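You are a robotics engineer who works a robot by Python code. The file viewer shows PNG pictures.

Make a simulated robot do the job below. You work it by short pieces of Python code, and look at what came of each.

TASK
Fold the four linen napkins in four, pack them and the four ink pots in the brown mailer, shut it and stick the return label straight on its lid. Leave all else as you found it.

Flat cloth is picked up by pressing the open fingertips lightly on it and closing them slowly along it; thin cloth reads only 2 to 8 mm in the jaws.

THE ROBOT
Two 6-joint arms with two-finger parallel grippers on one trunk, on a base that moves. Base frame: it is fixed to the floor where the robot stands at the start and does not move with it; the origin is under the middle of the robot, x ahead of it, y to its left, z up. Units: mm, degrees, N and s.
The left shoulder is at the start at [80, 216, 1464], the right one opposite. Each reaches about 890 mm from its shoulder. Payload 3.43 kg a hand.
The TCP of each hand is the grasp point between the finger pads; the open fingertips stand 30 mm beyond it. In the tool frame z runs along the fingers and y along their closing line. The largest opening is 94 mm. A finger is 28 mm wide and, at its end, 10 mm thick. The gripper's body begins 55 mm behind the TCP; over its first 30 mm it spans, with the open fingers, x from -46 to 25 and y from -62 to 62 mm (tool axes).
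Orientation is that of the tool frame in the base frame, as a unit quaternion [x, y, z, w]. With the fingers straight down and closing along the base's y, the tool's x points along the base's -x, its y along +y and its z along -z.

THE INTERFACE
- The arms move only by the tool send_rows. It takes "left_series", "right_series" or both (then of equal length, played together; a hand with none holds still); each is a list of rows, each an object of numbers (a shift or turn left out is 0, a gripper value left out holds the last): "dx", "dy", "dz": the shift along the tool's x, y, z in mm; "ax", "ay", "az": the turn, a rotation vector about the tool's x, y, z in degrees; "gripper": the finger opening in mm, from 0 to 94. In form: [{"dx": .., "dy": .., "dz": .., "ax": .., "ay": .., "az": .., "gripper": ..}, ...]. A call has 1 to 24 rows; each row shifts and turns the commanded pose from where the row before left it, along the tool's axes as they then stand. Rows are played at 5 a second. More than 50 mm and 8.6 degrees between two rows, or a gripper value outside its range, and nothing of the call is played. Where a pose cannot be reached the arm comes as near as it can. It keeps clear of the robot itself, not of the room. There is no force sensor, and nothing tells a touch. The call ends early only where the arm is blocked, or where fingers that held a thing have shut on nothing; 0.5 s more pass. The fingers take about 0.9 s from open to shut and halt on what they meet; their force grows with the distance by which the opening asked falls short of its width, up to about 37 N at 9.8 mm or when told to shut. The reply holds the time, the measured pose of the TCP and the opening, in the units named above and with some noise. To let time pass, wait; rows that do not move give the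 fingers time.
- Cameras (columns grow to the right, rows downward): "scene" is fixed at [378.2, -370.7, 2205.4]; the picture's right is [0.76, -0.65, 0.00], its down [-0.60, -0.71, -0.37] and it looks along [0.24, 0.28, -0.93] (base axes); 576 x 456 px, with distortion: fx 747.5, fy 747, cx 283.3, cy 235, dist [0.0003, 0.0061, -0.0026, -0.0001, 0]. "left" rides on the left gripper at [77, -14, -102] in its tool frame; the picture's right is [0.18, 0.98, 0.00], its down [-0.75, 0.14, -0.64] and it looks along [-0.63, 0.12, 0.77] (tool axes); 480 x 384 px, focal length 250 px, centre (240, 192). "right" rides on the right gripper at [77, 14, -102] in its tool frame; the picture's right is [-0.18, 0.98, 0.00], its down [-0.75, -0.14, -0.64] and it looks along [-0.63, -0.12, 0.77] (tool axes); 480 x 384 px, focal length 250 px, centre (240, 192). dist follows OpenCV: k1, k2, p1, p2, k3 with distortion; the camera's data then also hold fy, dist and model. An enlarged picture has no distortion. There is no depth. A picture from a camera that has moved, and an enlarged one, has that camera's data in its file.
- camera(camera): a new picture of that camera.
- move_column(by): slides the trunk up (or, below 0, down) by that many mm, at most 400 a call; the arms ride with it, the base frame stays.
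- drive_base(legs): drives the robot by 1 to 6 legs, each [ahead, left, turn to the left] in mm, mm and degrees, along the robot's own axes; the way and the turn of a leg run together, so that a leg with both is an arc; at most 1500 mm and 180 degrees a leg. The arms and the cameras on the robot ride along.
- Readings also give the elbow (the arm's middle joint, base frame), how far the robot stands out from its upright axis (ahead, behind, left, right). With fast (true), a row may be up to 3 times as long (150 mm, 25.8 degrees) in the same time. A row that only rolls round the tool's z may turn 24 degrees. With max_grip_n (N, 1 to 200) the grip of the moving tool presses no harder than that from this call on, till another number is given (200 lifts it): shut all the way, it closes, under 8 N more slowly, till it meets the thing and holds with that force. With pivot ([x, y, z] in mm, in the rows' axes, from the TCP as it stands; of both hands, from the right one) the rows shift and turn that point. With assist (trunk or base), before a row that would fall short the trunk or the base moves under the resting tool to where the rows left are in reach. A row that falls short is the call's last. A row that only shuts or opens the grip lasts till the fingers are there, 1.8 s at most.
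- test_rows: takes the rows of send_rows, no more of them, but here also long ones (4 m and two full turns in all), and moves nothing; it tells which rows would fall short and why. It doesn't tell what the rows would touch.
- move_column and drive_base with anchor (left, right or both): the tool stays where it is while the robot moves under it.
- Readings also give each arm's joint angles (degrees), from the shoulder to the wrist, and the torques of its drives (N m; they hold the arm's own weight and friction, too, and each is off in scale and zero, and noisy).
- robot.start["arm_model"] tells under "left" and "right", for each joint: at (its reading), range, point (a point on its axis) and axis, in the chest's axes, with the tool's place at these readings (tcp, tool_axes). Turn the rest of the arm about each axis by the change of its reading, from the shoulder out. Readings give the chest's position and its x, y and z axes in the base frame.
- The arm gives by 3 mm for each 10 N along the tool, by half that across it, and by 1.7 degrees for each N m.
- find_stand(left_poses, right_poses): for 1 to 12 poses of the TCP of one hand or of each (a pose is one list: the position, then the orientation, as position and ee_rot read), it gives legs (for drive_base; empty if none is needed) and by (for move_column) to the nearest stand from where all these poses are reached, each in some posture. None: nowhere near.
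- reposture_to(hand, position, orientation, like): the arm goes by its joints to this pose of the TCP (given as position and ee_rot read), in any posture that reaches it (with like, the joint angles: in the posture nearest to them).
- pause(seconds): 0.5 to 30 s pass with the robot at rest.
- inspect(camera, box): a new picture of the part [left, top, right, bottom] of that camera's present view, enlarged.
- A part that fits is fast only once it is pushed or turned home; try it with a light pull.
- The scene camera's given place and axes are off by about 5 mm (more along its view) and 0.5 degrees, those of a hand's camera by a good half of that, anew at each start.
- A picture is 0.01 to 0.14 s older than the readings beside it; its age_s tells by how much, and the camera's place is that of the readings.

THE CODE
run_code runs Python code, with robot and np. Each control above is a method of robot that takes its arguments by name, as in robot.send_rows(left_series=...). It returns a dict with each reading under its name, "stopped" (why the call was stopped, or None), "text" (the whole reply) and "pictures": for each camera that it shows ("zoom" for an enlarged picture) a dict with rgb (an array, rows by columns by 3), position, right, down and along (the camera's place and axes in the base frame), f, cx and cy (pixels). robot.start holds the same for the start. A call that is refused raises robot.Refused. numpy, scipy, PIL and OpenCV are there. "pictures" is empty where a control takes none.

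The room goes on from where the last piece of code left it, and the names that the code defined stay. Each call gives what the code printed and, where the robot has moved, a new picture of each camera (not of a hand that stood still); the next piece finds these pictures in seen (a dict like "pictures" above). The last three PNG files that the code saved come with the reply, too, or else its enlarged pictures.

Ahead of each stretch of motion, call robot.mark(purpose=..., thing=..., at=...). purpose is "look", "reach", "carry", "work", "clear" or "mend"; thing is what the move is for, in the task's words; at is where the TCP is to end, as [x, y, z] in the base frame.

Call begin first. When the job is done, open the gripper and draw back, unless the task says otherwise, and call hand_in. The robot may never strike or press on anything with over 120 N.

Request:
begin()

```text
The code runs in /workdir/runs/start0.
time: 0.0
left_position: [495.9, 55.0, 1024.3]
left_ee_rot: [0.0, 1.0, 0.0, 0.0]
left_finger_gap: 94.0
left_joint angles: [-21.1, 17.2, 0.0, 97.9, 0.0, -115.1, 21.1]
left_joint torques: [-0.8, 14.54, -0.48, 5.41, 0.14, -0.05, 0.0]
left_elbow: [213.0, 164.0, 1129.0]
right_position: [355.5, -373.5, 985.2]
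right_ee_rot: [-0.001, 1.0, -0.001, 0.001]
right_finger_gap: 94.0
right_joint angles: [29.8, -4.2, 0.0, 117.3, 0.0, -113.0, -29.9]
right_joint torques: [-0.15, 6.32, -0.72, 5.83, 0.02, 0.1, -0.08]
right_elbow: [89.0, -221.0, 1100.0]
trunk travel left (down, up): [-795.0, 45.0]
robot x, y, heading: [-1.7, 0.3, 0.0]
stands out: [550.0, 330.0, 310.0, 440.0]
chest position: [0.3, -0.1, 1463.8]
chest axes: [[1.0, 0.0, -0.0002], [0.0, 1.0, 0.0001], [0.0002, -0.0001, 1.0]]
at 0 s; pictures: scene, right, left
```

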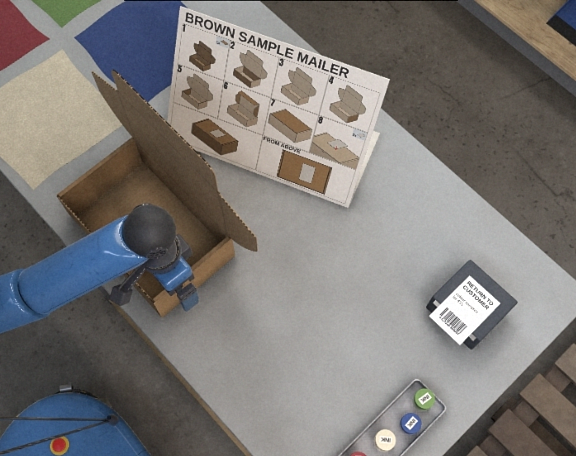

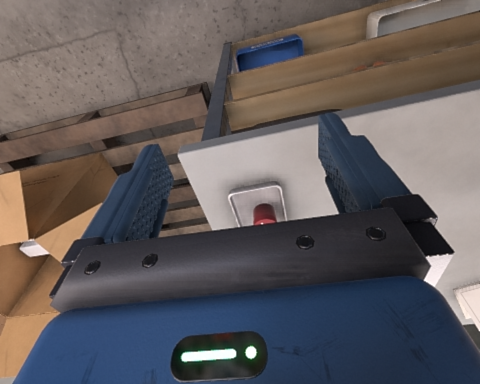

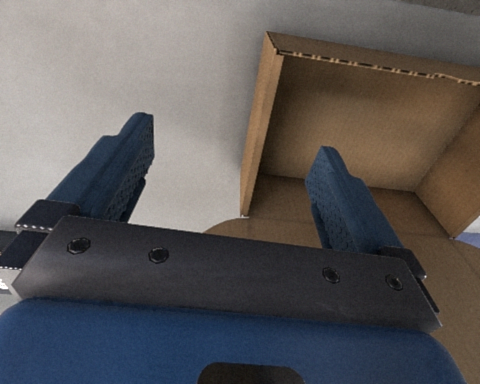

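```python
from PIL import Image
import pprint
st=robot.start
print(st.keys())
pprint.pprint(st['arm_model'])
for k,v in st['pictures'].items():
    print(k,{a:b for a,b in v.items() if a!='rgb'})
def save(p,name,scale=1):
    im=Image.fromarray(np.asarray(p['rgb']).astype('uint8'))
    if scale!=1: im=im.resize((int(im.width*scale),int(im.height*scale)),Image.LANCZOS)
    im.save(name)
r=robot.inspect(camera='scene',box=[160,0,400,215])
print(r['text']); z=r['pictures']['zoom']; print(z['rgb'].shape,{a:b for a,b in z.items() if a!='rgb'})
save(z,'card.png')
```

```text
dict_keys(['stopped', 'text', 'time', 'left_position', 'left_ee_rot', 'left_finger_gap', 'left_joint angles', 'left_joint torques', 'left_elbow', 'right_position', 'right_ee_rot', 'right_finger_gap', 'right_joint angles', 'right_joint torques', 'right_elbow', 'trunk travel left (down, up)', 'robot x, y, heading', 'stands out', 'chest position', 'chest axes', 'pictures', 'arm_model'])
{'left': {'at': [-21.13, 17.18, 0.0, 97.87, -0.02, -115.08, 21.12],
          'axis': [[-0.0002, 0.0001, 1.0],
                   [-0.3604, -0.9328, 0.0],
                   [0.0, 0.0, 0.0],
                   [-0.3604, -0.9328, 0.0],
                   [-0.845, 0.3265, -0.4236],
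                   [-0.3603, -0.9328, -0.0003],
                   [0.0001, -0.0003, 1.0]],
          'point': [[79.7, 215.7, 102.1],
                    [79.7, 215.7, 0.2],
                    [109.7, 204.1, -103.7],
                    [212.6, 164.4, -335.1],
                    [313.1, 125.5, -325.6],
                    [495.6, 55.0, -234.1],
                    [495.6, 55.1, -304.1]],
          'range': [[-107.0, 107.0],
                    [-66.0, 124.0],
                    [0.0, 0.0],
                    [2.0, 147.0],
                    [-164.0, 164.0],
                    [-115.0, 115.0],
                    [-172.0, 172.0]],
          'slides': [False, False, False, False, False, False, False],
          'tcp': [495.5, 55.1, -439.1],
          'tool_axes': [[-1.0, 0.0, 0.0001],
                        [0.0, 1.0, 0.0003],
                        [-0.0001, 0.0003, -1.0]]},
 'right': {'at': [29.8, -4.2, 0.0, 117.31, -0.03, -113.0, -29.95],
           'axis': [[0.0002, -0.0001, -1.0],
                    [-0.497, -0.8677, 0.0],
                    [0.0, 0.0, 0.0],
                    [-0.497, -0.8677, 0.0],
                    [0.798, -0.4571, 0.3928],
                    [-0.4972, -0.8677, 0.0004],
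                    [0.0016, -0.0014, -1.0]],
           'point': [[79.7, -215.5, 102.1],
                     [79.7, -215.5, 0.2],
                     [72.9, -211.6, -108.2],
                     [88.8, -220.7, -363.9],
                     [182.5, -274.4, -358.1],
                     [354.8, -373.1, -273.2],
                     [355.0, -373.2, -343.2]],
           'range': [[-107.0, 107.0],
                     [-66.0, 124.0],
                     [0.0, 0.0],
                     [2.0, 147.0],
                     [-164.0, 164.0],
                     [-115.0, 115.0],
                     [-172.0, 172.0]],
           'slides': [False, False, False, False, False, False, False],
           'tcp': [355.2, -373.4, -478.2],
           'tool_axes': [[-1.0, -0.0023, -0.0016],
                         [-0.0023, 1.0, -0.0014],
                         [0.0016, -0.0014, -1.0]]}}
scene {'position': array([ 378.2, -370.7, 2205.4]), 'right': array([ 0.764 , -0.6452,  0.    ]), 'down': array([-0.6002, -0.7108, -0.3667]), 'along': array([ 0.2366,  0.2802, -0.9303]), 'f': 747.5, 'cx': 283.3, 'cy': 235.0, 'fy': 747.0, 'dist': array([ 0.0003,  0.0061, -0.0026, -0.0001,  0.    ]), 'model': 'radial', 'age_s': 0.094}
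right {'position': array([ 278.3, -359.1, 1086.9]), 'right': array([ 1.827e-01,  9.831e-01, -2.000e-04]), 'down': array([ 0.7521, -0.1396,  0.6442]), 'along': array([ 0.6333, -0.1178, -0.7649]), 'f': 250.5, 'cx': 240.0, 'cy': 192.0, 'age_s': 0.024}
left {'position': array([ 418.4,   41.1, 1125.7]), 'right': array([-1.830e-01,  9.831e-01,  8.000e-04]), 'down': array([0.7531, 0.1397, 0.6428]), 'along': array([ 0.6319,  0.1182, -0.766 ]), 'f': 250.5, 'cx': 240.0, 'cy': 192.0, 'age_s': 0.044}
2.12 times; it has an f, cx and cy of its own
(454, 576, 3) {'position': array([ 378.2, -370.7, 2205.4]), 'right': array([ 0.764 , -0.6452,  0.    ]), 'down': array([-0.6002, -0.7108, -0.3667]), 'along': array([ 0.2366,  0.2802, -0.9303]), 'f': 1583.8, 'cx': 294.8, 'cy': 496.6, 'age_s': 0.094}
at 0 s; pictures: card.png
```

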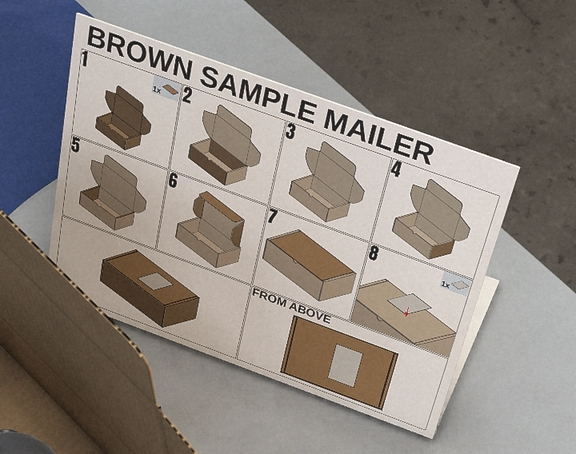

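```python
def zoom(cam,box,name,scale=1):
    r=robot.inspect(camera=cam,box=[int(b) for b in box]); z=r['pictures']['zoom']; save(z,name,scale); return z
zoom('scene',[170,20,280,125],'c1.png',2)
zoom('scene',[265,50,385,170],'c2.png',2)
zoom('scene',[170,105,350,210],'c3.png',2)
```

```text
at 0 s; pictures: c1.png, c2.png, c3.png
```

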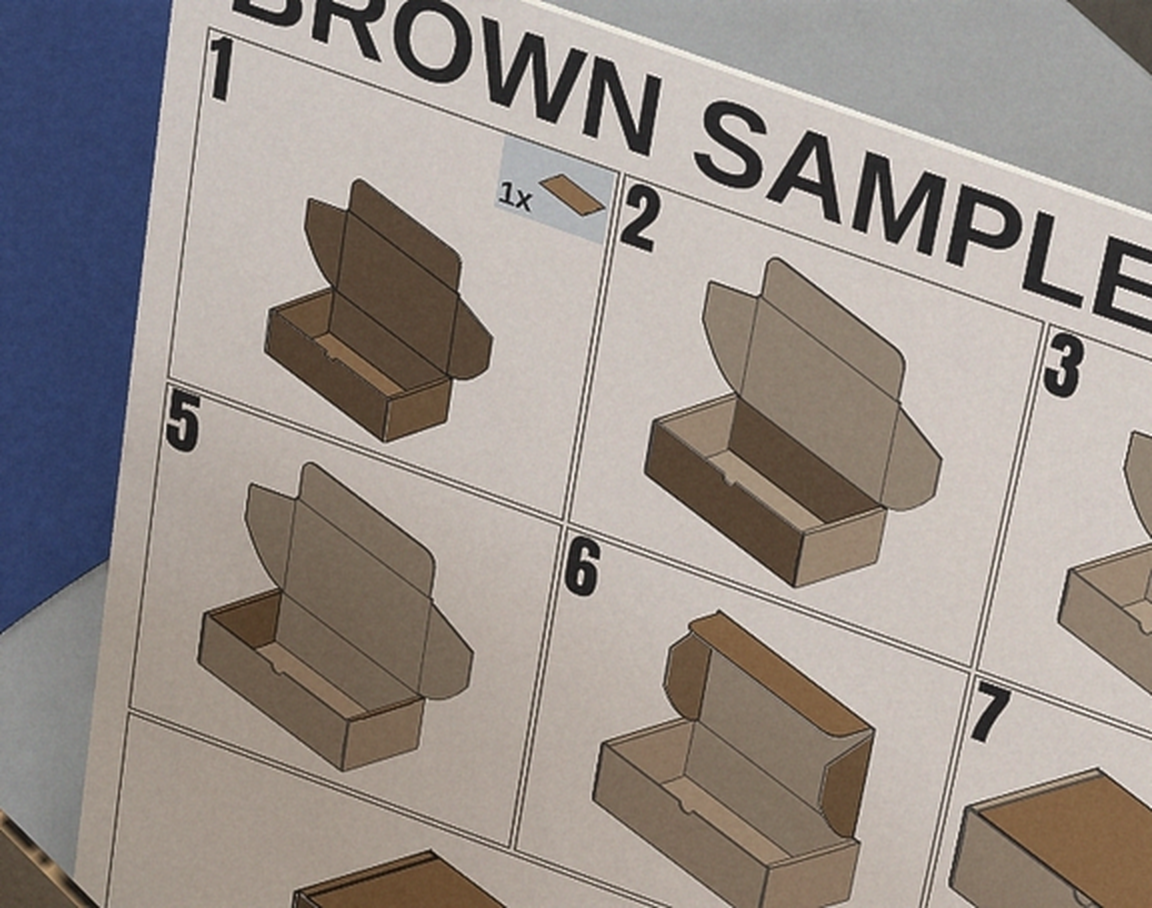

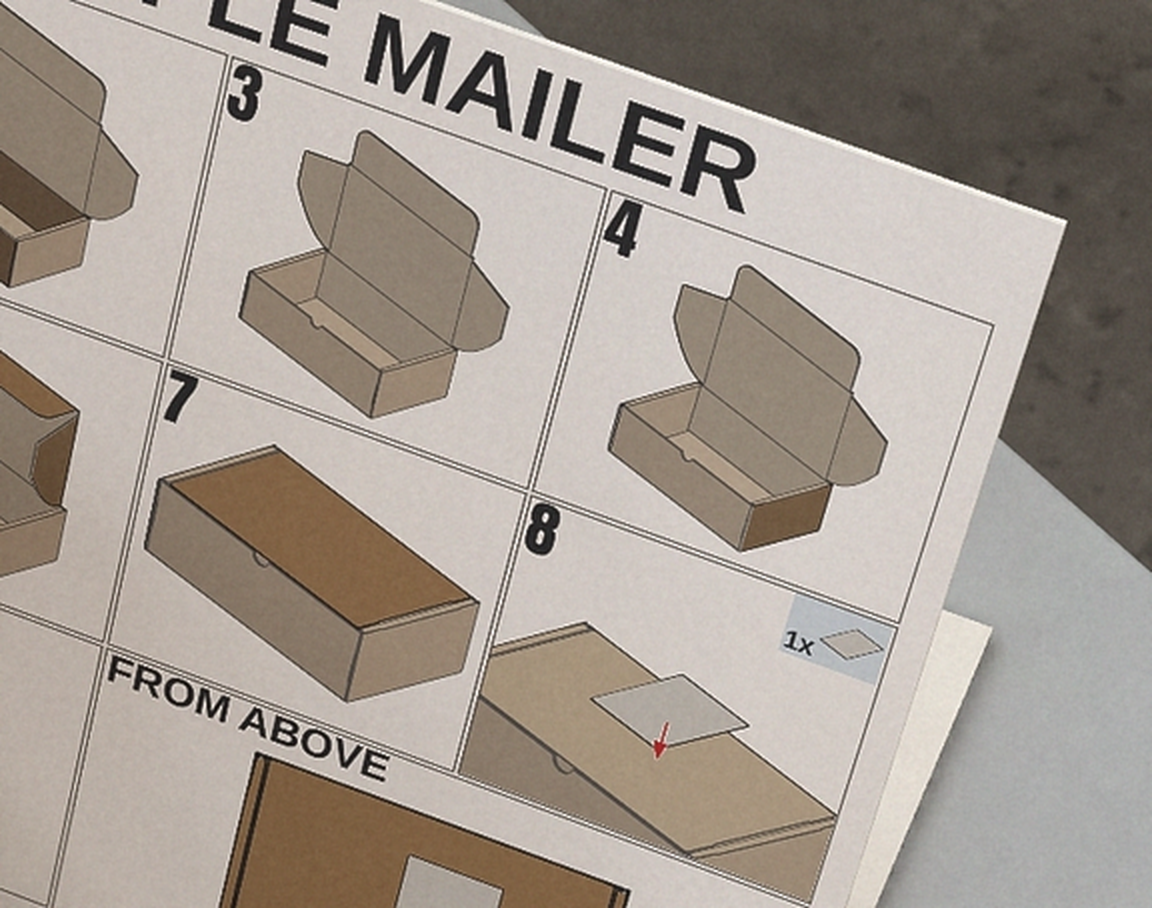

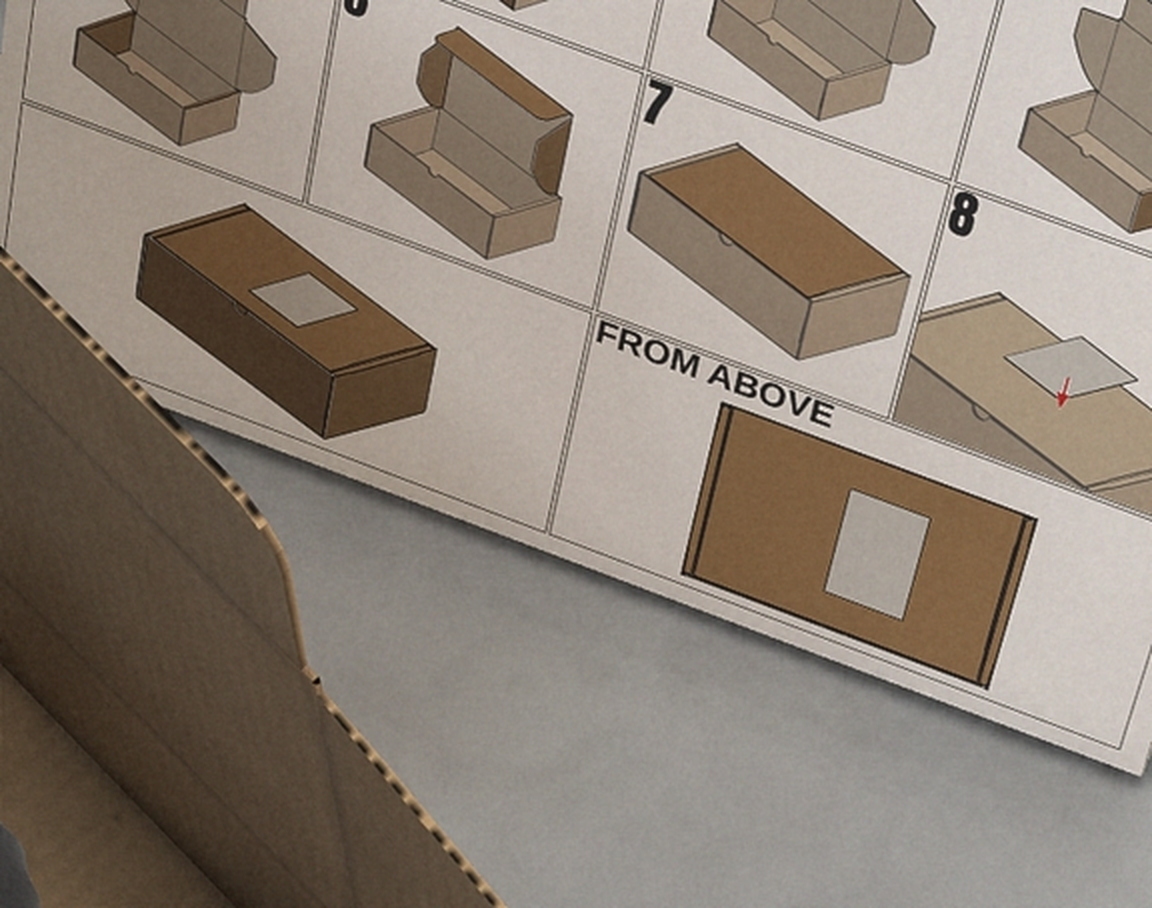

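```python
zoom('scene',[40,60,280,320],'d1.png',2)
zoom('scene',[0,0,240,200],'d2.png',2)
zoom('scene',[320,240,576,456],'d3.png',2)
```

```text
at 0 s; pictures: d1.png, d2.png, d3.png
```

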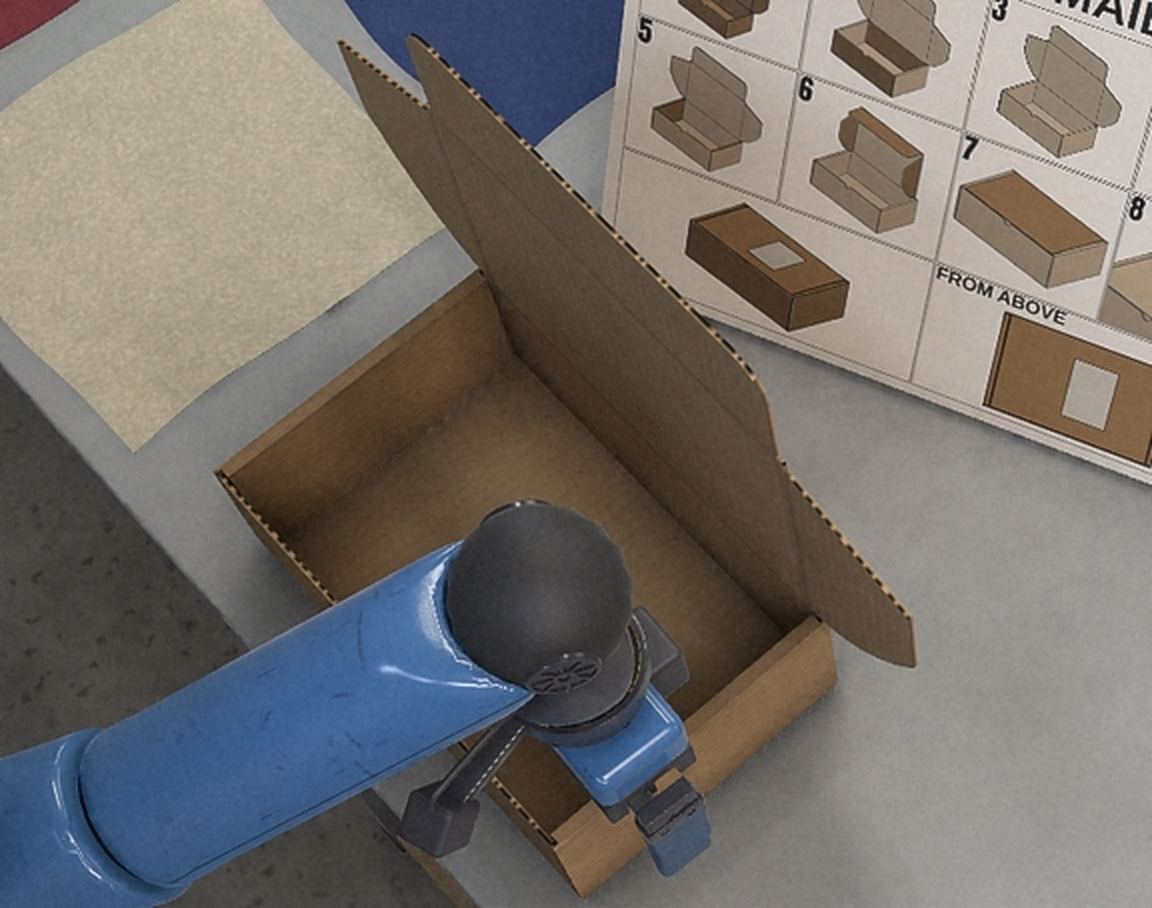

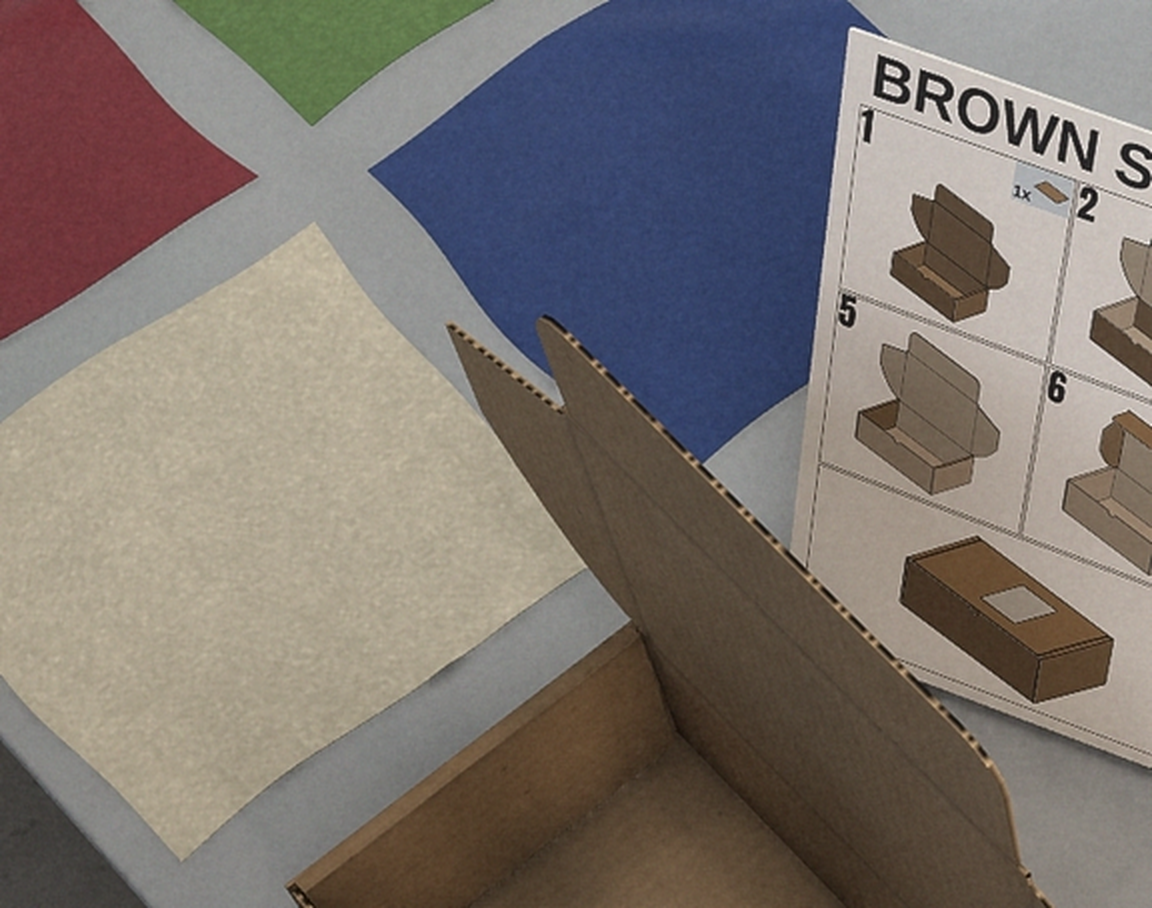

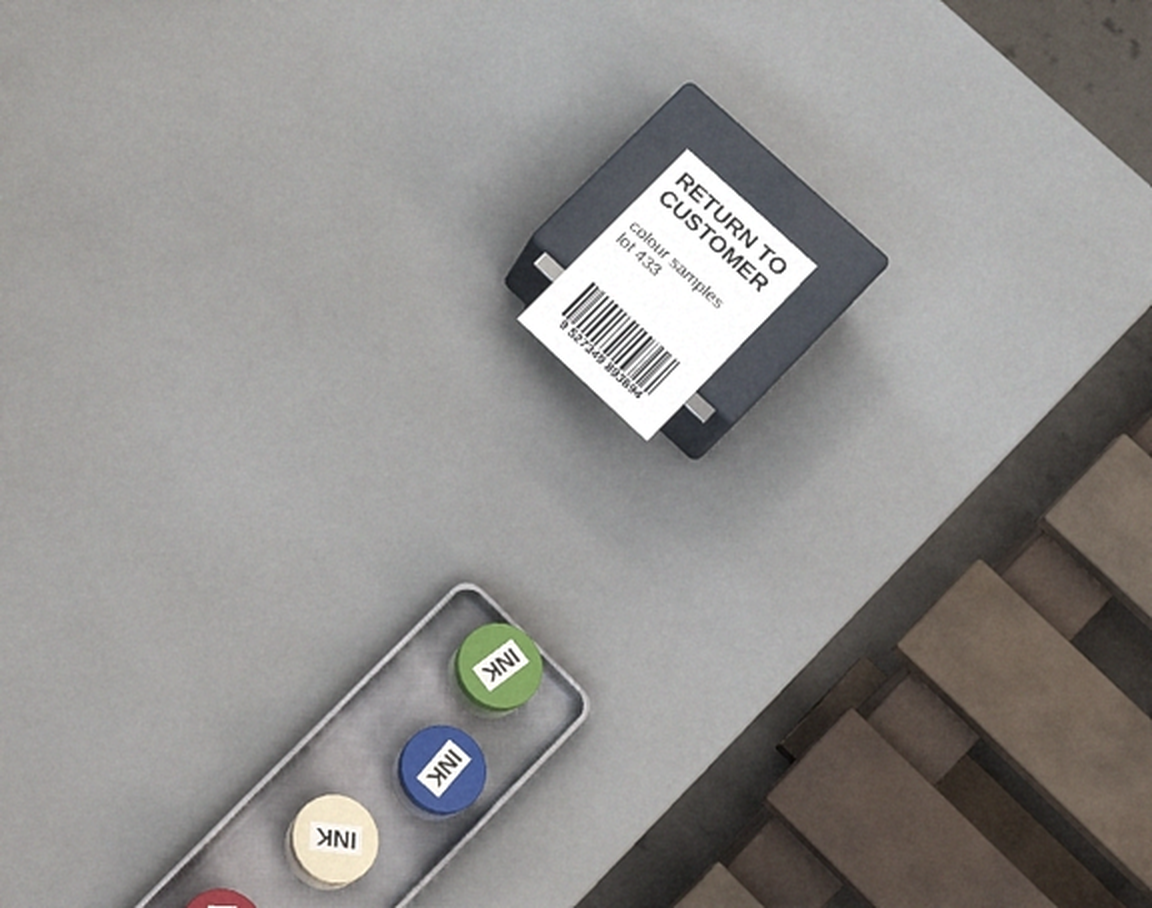

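```python
import cv2
from scipy.spatial.transform import Rotation as Rot
np.set_printoptions(precision=1,suppress=True,linewidth=160)
def ray(p,u,v,s=1):
    u=(u+0.5)/s-0.5 if s!=1 else u; v=(v+0.5)/s-0.5 if s!=1 else v
    f=p['f']; fy=p.get('fy',f)
    x=(u-p['cx'])/f; y=(v-p['cy'])/fy
    if 'dist' in p:
        K=np.array([[f,0,p['cx']],[0,fy,p['cy']],[0,0,1]])
        x,y=cv2.undistortPoints(np.array([[[u,v]]],float),K,np.array(p['dist'],float))[0,0]
    d=np.array(p['along'])+x*np.array(p['right'])+y*np.array(p['down'])
    return np.array(p['position'],float),d/np.linalg.norm(d)
def onz(p,u,v,z,s=1):
    o,d=ray(p,u,v,s); return o+d*(z-o[2])/d[2]
def tri(*rays):
    A=np.zeros((3,3));b=np.zeros(3)
    for o,d in rays:
        M=np.eye(3)-np.outer(d,d);A+=M;b+=M@o
    X=np.linalg.solve(A,b)
    return X,np.array([np.linalg.norm(np.cross(X-o,d)) for o,d in rays])
def proj(p,X,s=1):
    X=np.atleast_2d(np.array(X,float))-np.array(p['position'])
    x=X@np.array(p['right']);y=X@np.array(p['down']);z=X@np.array(p['along'])
    x=x/z;y=y/z
    if 'dist' in p:
        k1,k2,p1,p2,k3=p['dist'];r2=x*x+y*y;q=1+k1*r2+k2*r2*r2+k3*r2**3
        x,y=x*q+2*p1*x*y+p2*(r2+2*x*x),y*q+p1*(r2+2*y*y)+2*p2*x*y
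    u=p['cx']+p['f']*x;v=p['cy']+p.get('fy',p['f'])*y
    return np.stack([(u+0.5)*s-0.5,(v+0.5)*s-0.5],-1)
Z={}
def zoom(cam,box,name,scale=2):
    r=robot.inspect(camera=cam,box=[int(b) for b in box]); z=r['pictures']['zoom']; save(z,name+'.png',scale); z['s']=scale; Z[name]=z; return z
def R_(name,u,v): return ray(Z[name],u,v,Z[name]['s'])
def P_(name,u,v,z): return onz(Z[name],u,v,z,Z[name]['s'])
zoom('left',[220,10,480,260],'L0')
zoom('right',[160,100,360,260],'R0')
zoom('scene',[40,60,280,320],'S0')
```

```text
at 0 s; pictures: L0.png, R0.png, S0.png
```

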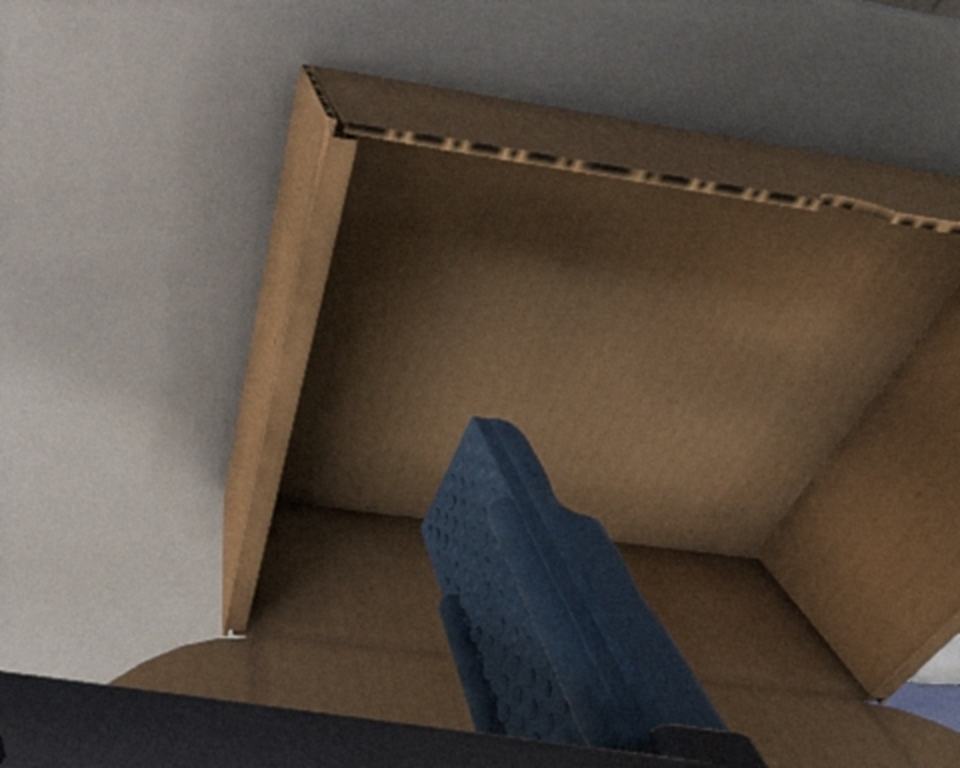

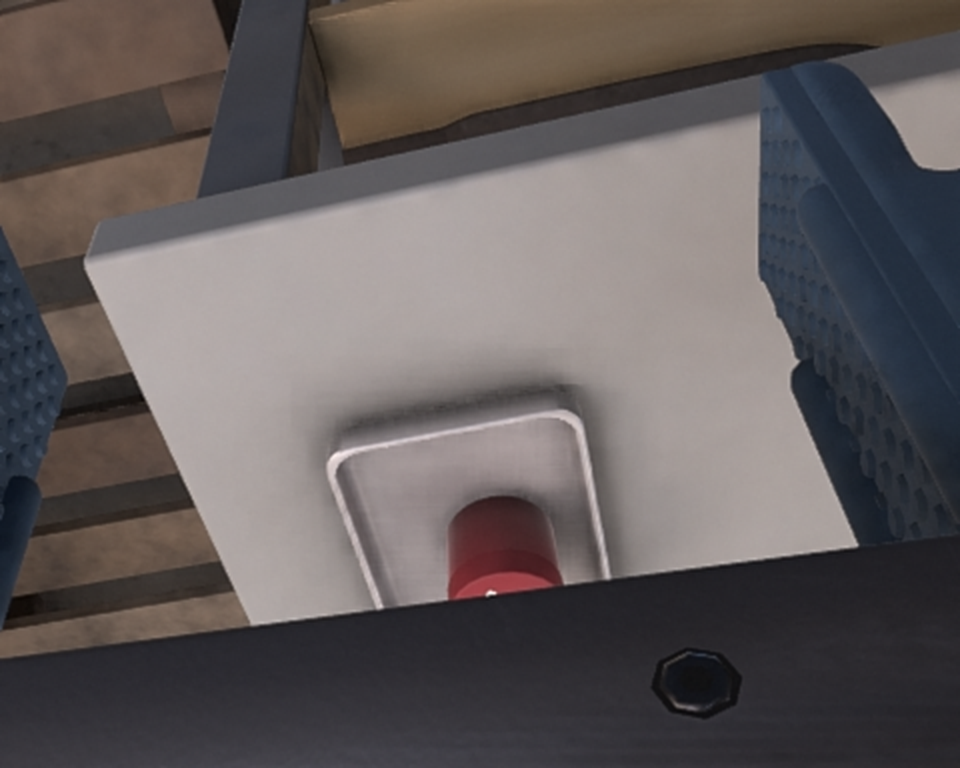

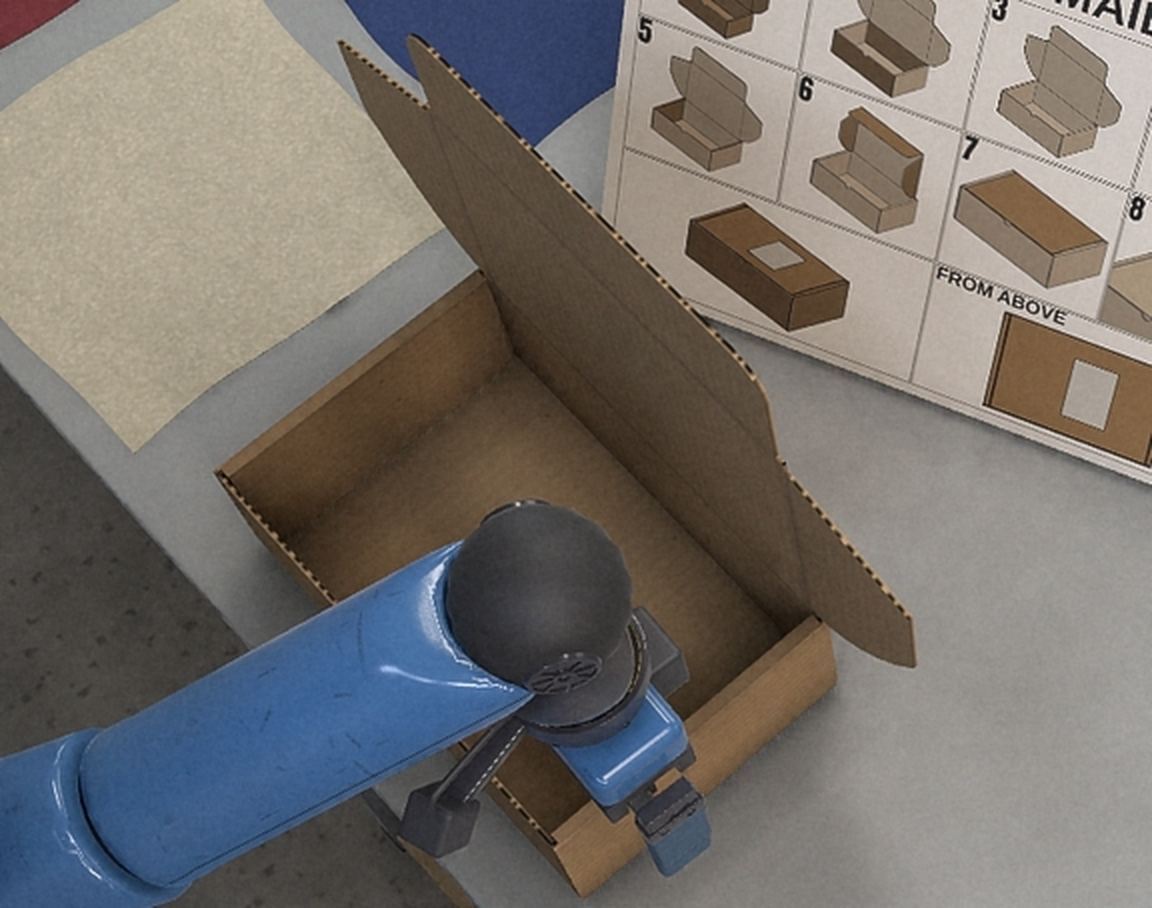

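```python
pairs={'FR bottom':((305,66),(582,897)),'FR top':((336,130),(552,846)),'BL floor':((762,558),(516,355)),'BL top inner':((876,698),(484,274)),'BR top outer':((224,632),(829,628)),'BR top inner':((247,632),(812,615))}
for k,(a,b) in pairs.items():
    print(k,*tri(R_('L0',*a),R_('S0',*b)))
```

```text
FR bottom [450.   76.8 797.3] [4.6 4.6]
FR top [448.7  72.9 914.2] [5.1 5.1]
BL floor [612.3 353.9 828.8] [0.8 0.8]
BL top inner [615.2 359.7 915.3] [2.4 2.4]
BR top outer [629.8  77.1 911.1] [4.2 4.2]
BR top inner [626.7  86.7 913.3] [3. 3.]
at 0 s; pictures: none, as the robot has not moved
```

```python
def topview(p,z,xr,yr,res=1.0,grid=50):
    xs=np.arange(xr[1],xr[0],-res); ys=np.arange(yr[1],yr[0],-res)
    X,Y=np.meshgrid(xs,ys,indexing='ij')
    pts=np.stack([X.ravel(),Y.ravel(),np.full(X.size,z)],-1)
    uv=proj(p,pts)
    dep=(pts-np.array(p['position']))@np.array(p['along'])
    uv[dep<1]=-10
    uv=uv.reshape(X.shape+(2,)).astype('float32')
    im=cv2.remap(np.asarray(p['rgb']).astype('uint8'),uv[...,0],uv[...,1],cv2.INTER_CUBIC)
    im=np.ascontiguousarray(im)
    if grid:
        ov=im.copy()
        for x in np.arange(np.ceil(xr[0]/grid)*grid,xr[1],grid):
            r=int(round((xr[1]-x)/res)); cv2.line(ov,(0,r),(im.shape[1],r),(255,255,0),1)
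        for y in np.arange(np.ceil(yr[0]/grid)*grid,yr[1],grid):
            c=int(round((yr[1]-y)/res)); cv2.line(ov,(c,0),(c,im.shape[0]),(255,255,0),1)
        im=cv2.addWeighted(ov,0.3,im,0.7,0)
        for x in np.arange(np.ceil(xr[0]/grid)*grid,xr[1],grid):
            r=int(round((xr[1]-x)/res)); cv2.putText(im,str(int(x)),(2,r-2),0,0.4,(255,60,60),1)
        for y in np.arange(np.ceil(yr[0]/grid)*grid,yr[1],grid):
            c=int(round((yr[1]-y)/res)); cv2.putText(im,str(int(y)),(c+2,12),0,0.4,(255,60,60),1)
    return im
p=robot.camera(camera='scene')['pictures']['scene']
Image.fromarray(topview(p,822,(300,1200),(-650,1050),1.25,100)).save('top.png')
for n,uv in dict(wingL=(339,40),flapL=(412,34),lidL=(427,107),flapR=(754,376),lidR=(783,462),wingR=(915,665)).items(): print(n,*R_('S0',*uv))
for k in ['pause','send_rows','mark','test_rows']: print(getattr(robot,k).__doc__)
```

```text
wingL [ 378.2 -370.7 2205.4] [ 0.2  0.6 -0.8]
flapL [ 378.2 -370.7 2205.4] [ 0.2  0.6 -0.8]
lidL [ 378.2 -370.7 2205.4] [ 0.2  0.5 -0.8]
flapR [ 378.2 -370.7 2205.4] [ 0.2  0.4 -0.9]
lidR [ 378.2 -370.7 2205.4] [ 0.2  0.4 -0.9]
wingR [ 378.2 -370.7 2205.4] [ 0.2  0.3 -0.9]
None
None
None
None
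at 0 s; pictures: top.png
```

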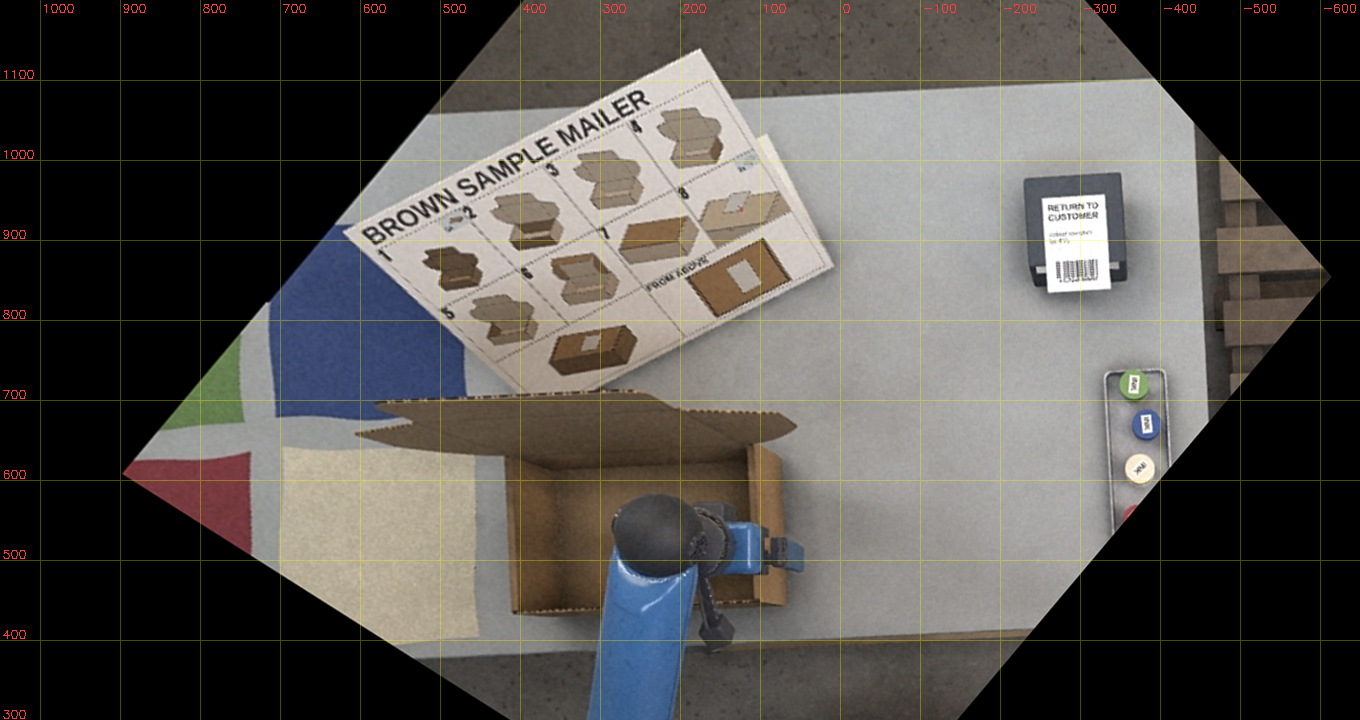

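```python
from scipy.optimize import least_squares
from scipy.spatial.transform import Slerp
AM=robot.start['arm_model']
def fk_chest(h,q,full=False):
    m=AM[h]; R=np.eye(3); t=np.zeros(3); pts=[]
    for i in range(7):
        a=np.array(m['axis'][i]); p=np.array(m['point'][i])
        pts.append(R@p+t)
        if np.linalg.norm(a)<0.5: continue
        Ri=Rot.from_rotvec(a/np.linalg.norm(a)*np.radians(q[i]-m['at'][i])).as_matrix()
        t=R@(p-Ri@p)+t; R=R@Ri
    P=R@np.array(m['tcp'])+t; M=R@np.array(m['tool_axes']).T
    return (P,M,np.array(pts)) if full else (P,M)
IDX=[0,1,3,4,5,6]
def ik(h,P,M,chest,yaw=0,q0=None):
    Rc=Rot.from_euler('z',yaw,degrees=True).as_matrix()
    Pc=Rc.T@(np.array(P)-np.array(chest)); Mc=Rc.T@M
    rg=np.array(AM[h]['range'])[IDX]
    q0=np.array(AM[h]['at'] if q0 is None else q0)[IDX]
    q0=np.clip(q0,rg[:,0]+0.01,rg[:,1]-0.01)
    def f(x):
        q=np.zeros(7);q[IDX]=x;p,m=fk_chest(h,q)
        return np.r_[p-Pc,Rot.from_matrix(Mc.T@m).as_rotvec()*200]
    s=least_squares(f,q0,bounds=(rg[:,0],rg[:,1]),xtol=1e-5,ftol=1e-6,max_nfev=60)
    q=np.zeros(7);q[IDX]=s.x
    return q,np.linalg.norm(s.fun)
DOWN=Rot.from_quat([0,1,0,0]).as_matrix()
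def rx(a): return Rot.from_euler('x',a,degrees=True).as_matrix()
def ry(a): return Rot.from_euler('y',a,degrees=True).as_matrix()
def rz(a): return Rot.from_euler('z',a,degrees=True).as_matrix()
def ori(yaw=0,pitch=0,roll=0):
    # pitch>0: fingers point ahead (along the yawed x); roll>0: fingers point to the yawed +y
    return rz(yaw)@ry(-pitch)@rx(roll)@DOWN
print(ori(0,30)[:,2],ori(0,0,30)[:,2])
zoom('scene',[85,60,185,160],'S1')
zoom('scene',[175,150,275,275],'S2')
zoom('scene',[0,20,130,200],'S3')
```

```text
[ 0.5  0.  -0.9] [ 0.   0.5 -0.9]
at 0 s; pictures: S1.png, S2.png, S3.png
```

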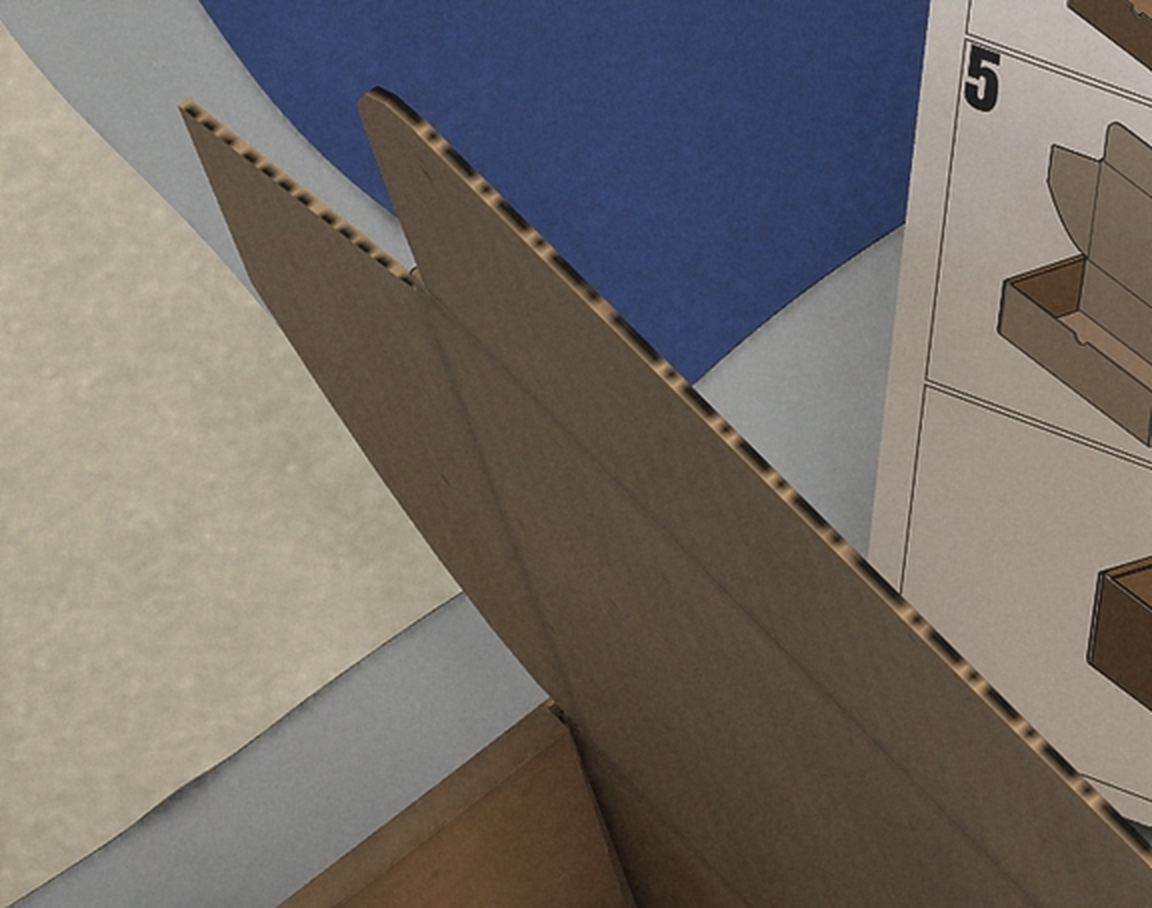

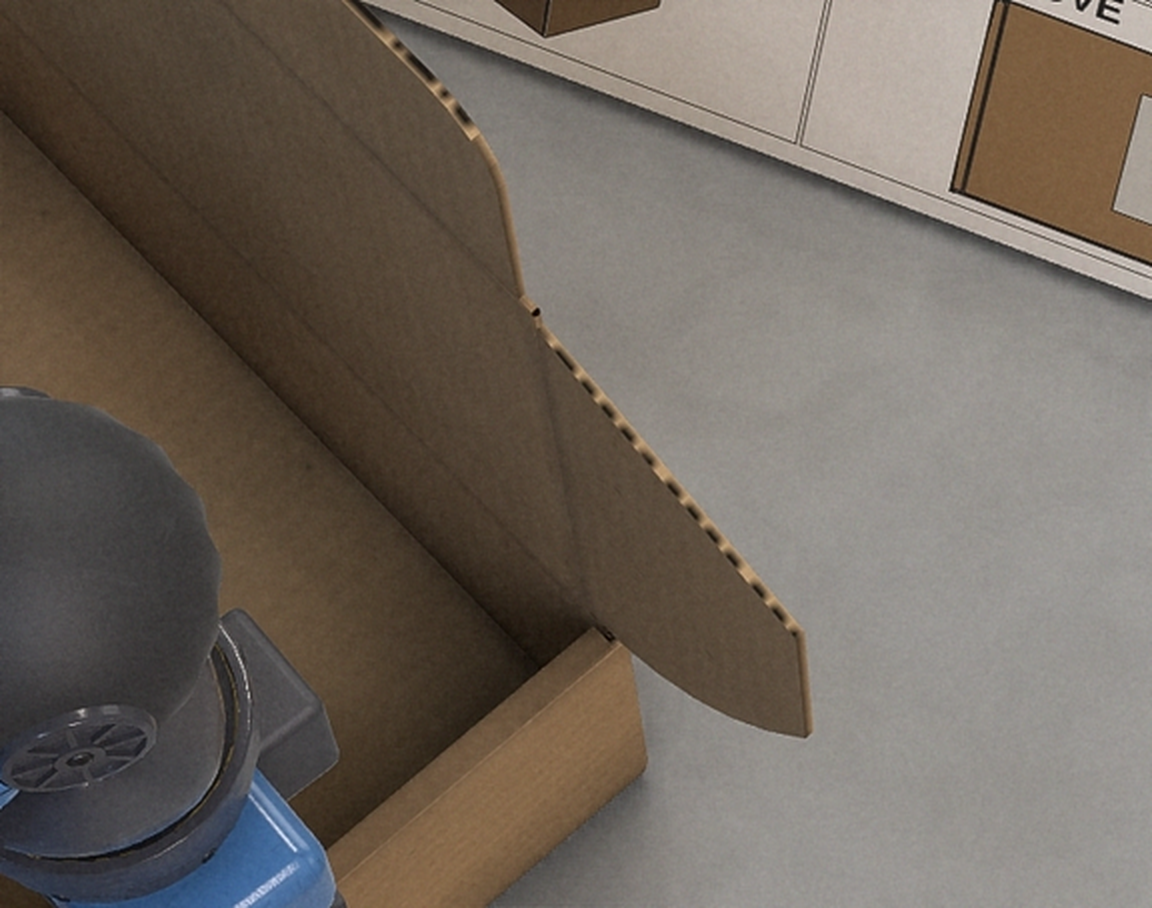

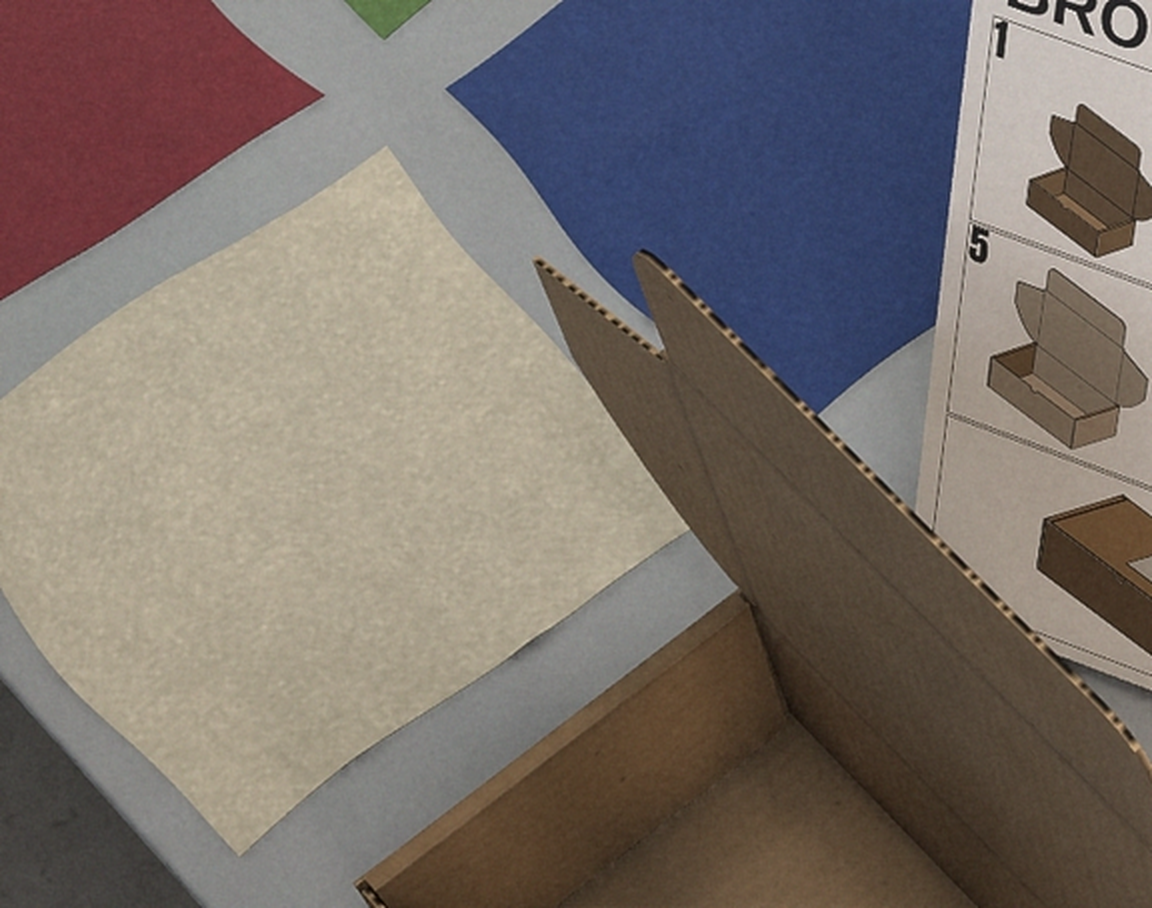

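```python
Image.fromarray(topview(p,0,(-300,900),(-500,1400),2,100)).save('top0.png')
zoom('scene',[0,270,240,456],'S4')
pl=robot.camera(camera='left')['pictures']['left']; save(pl,'l.png',2)
```

```text
at 0 s; pictures: top0.png, S4.png, l.png
```

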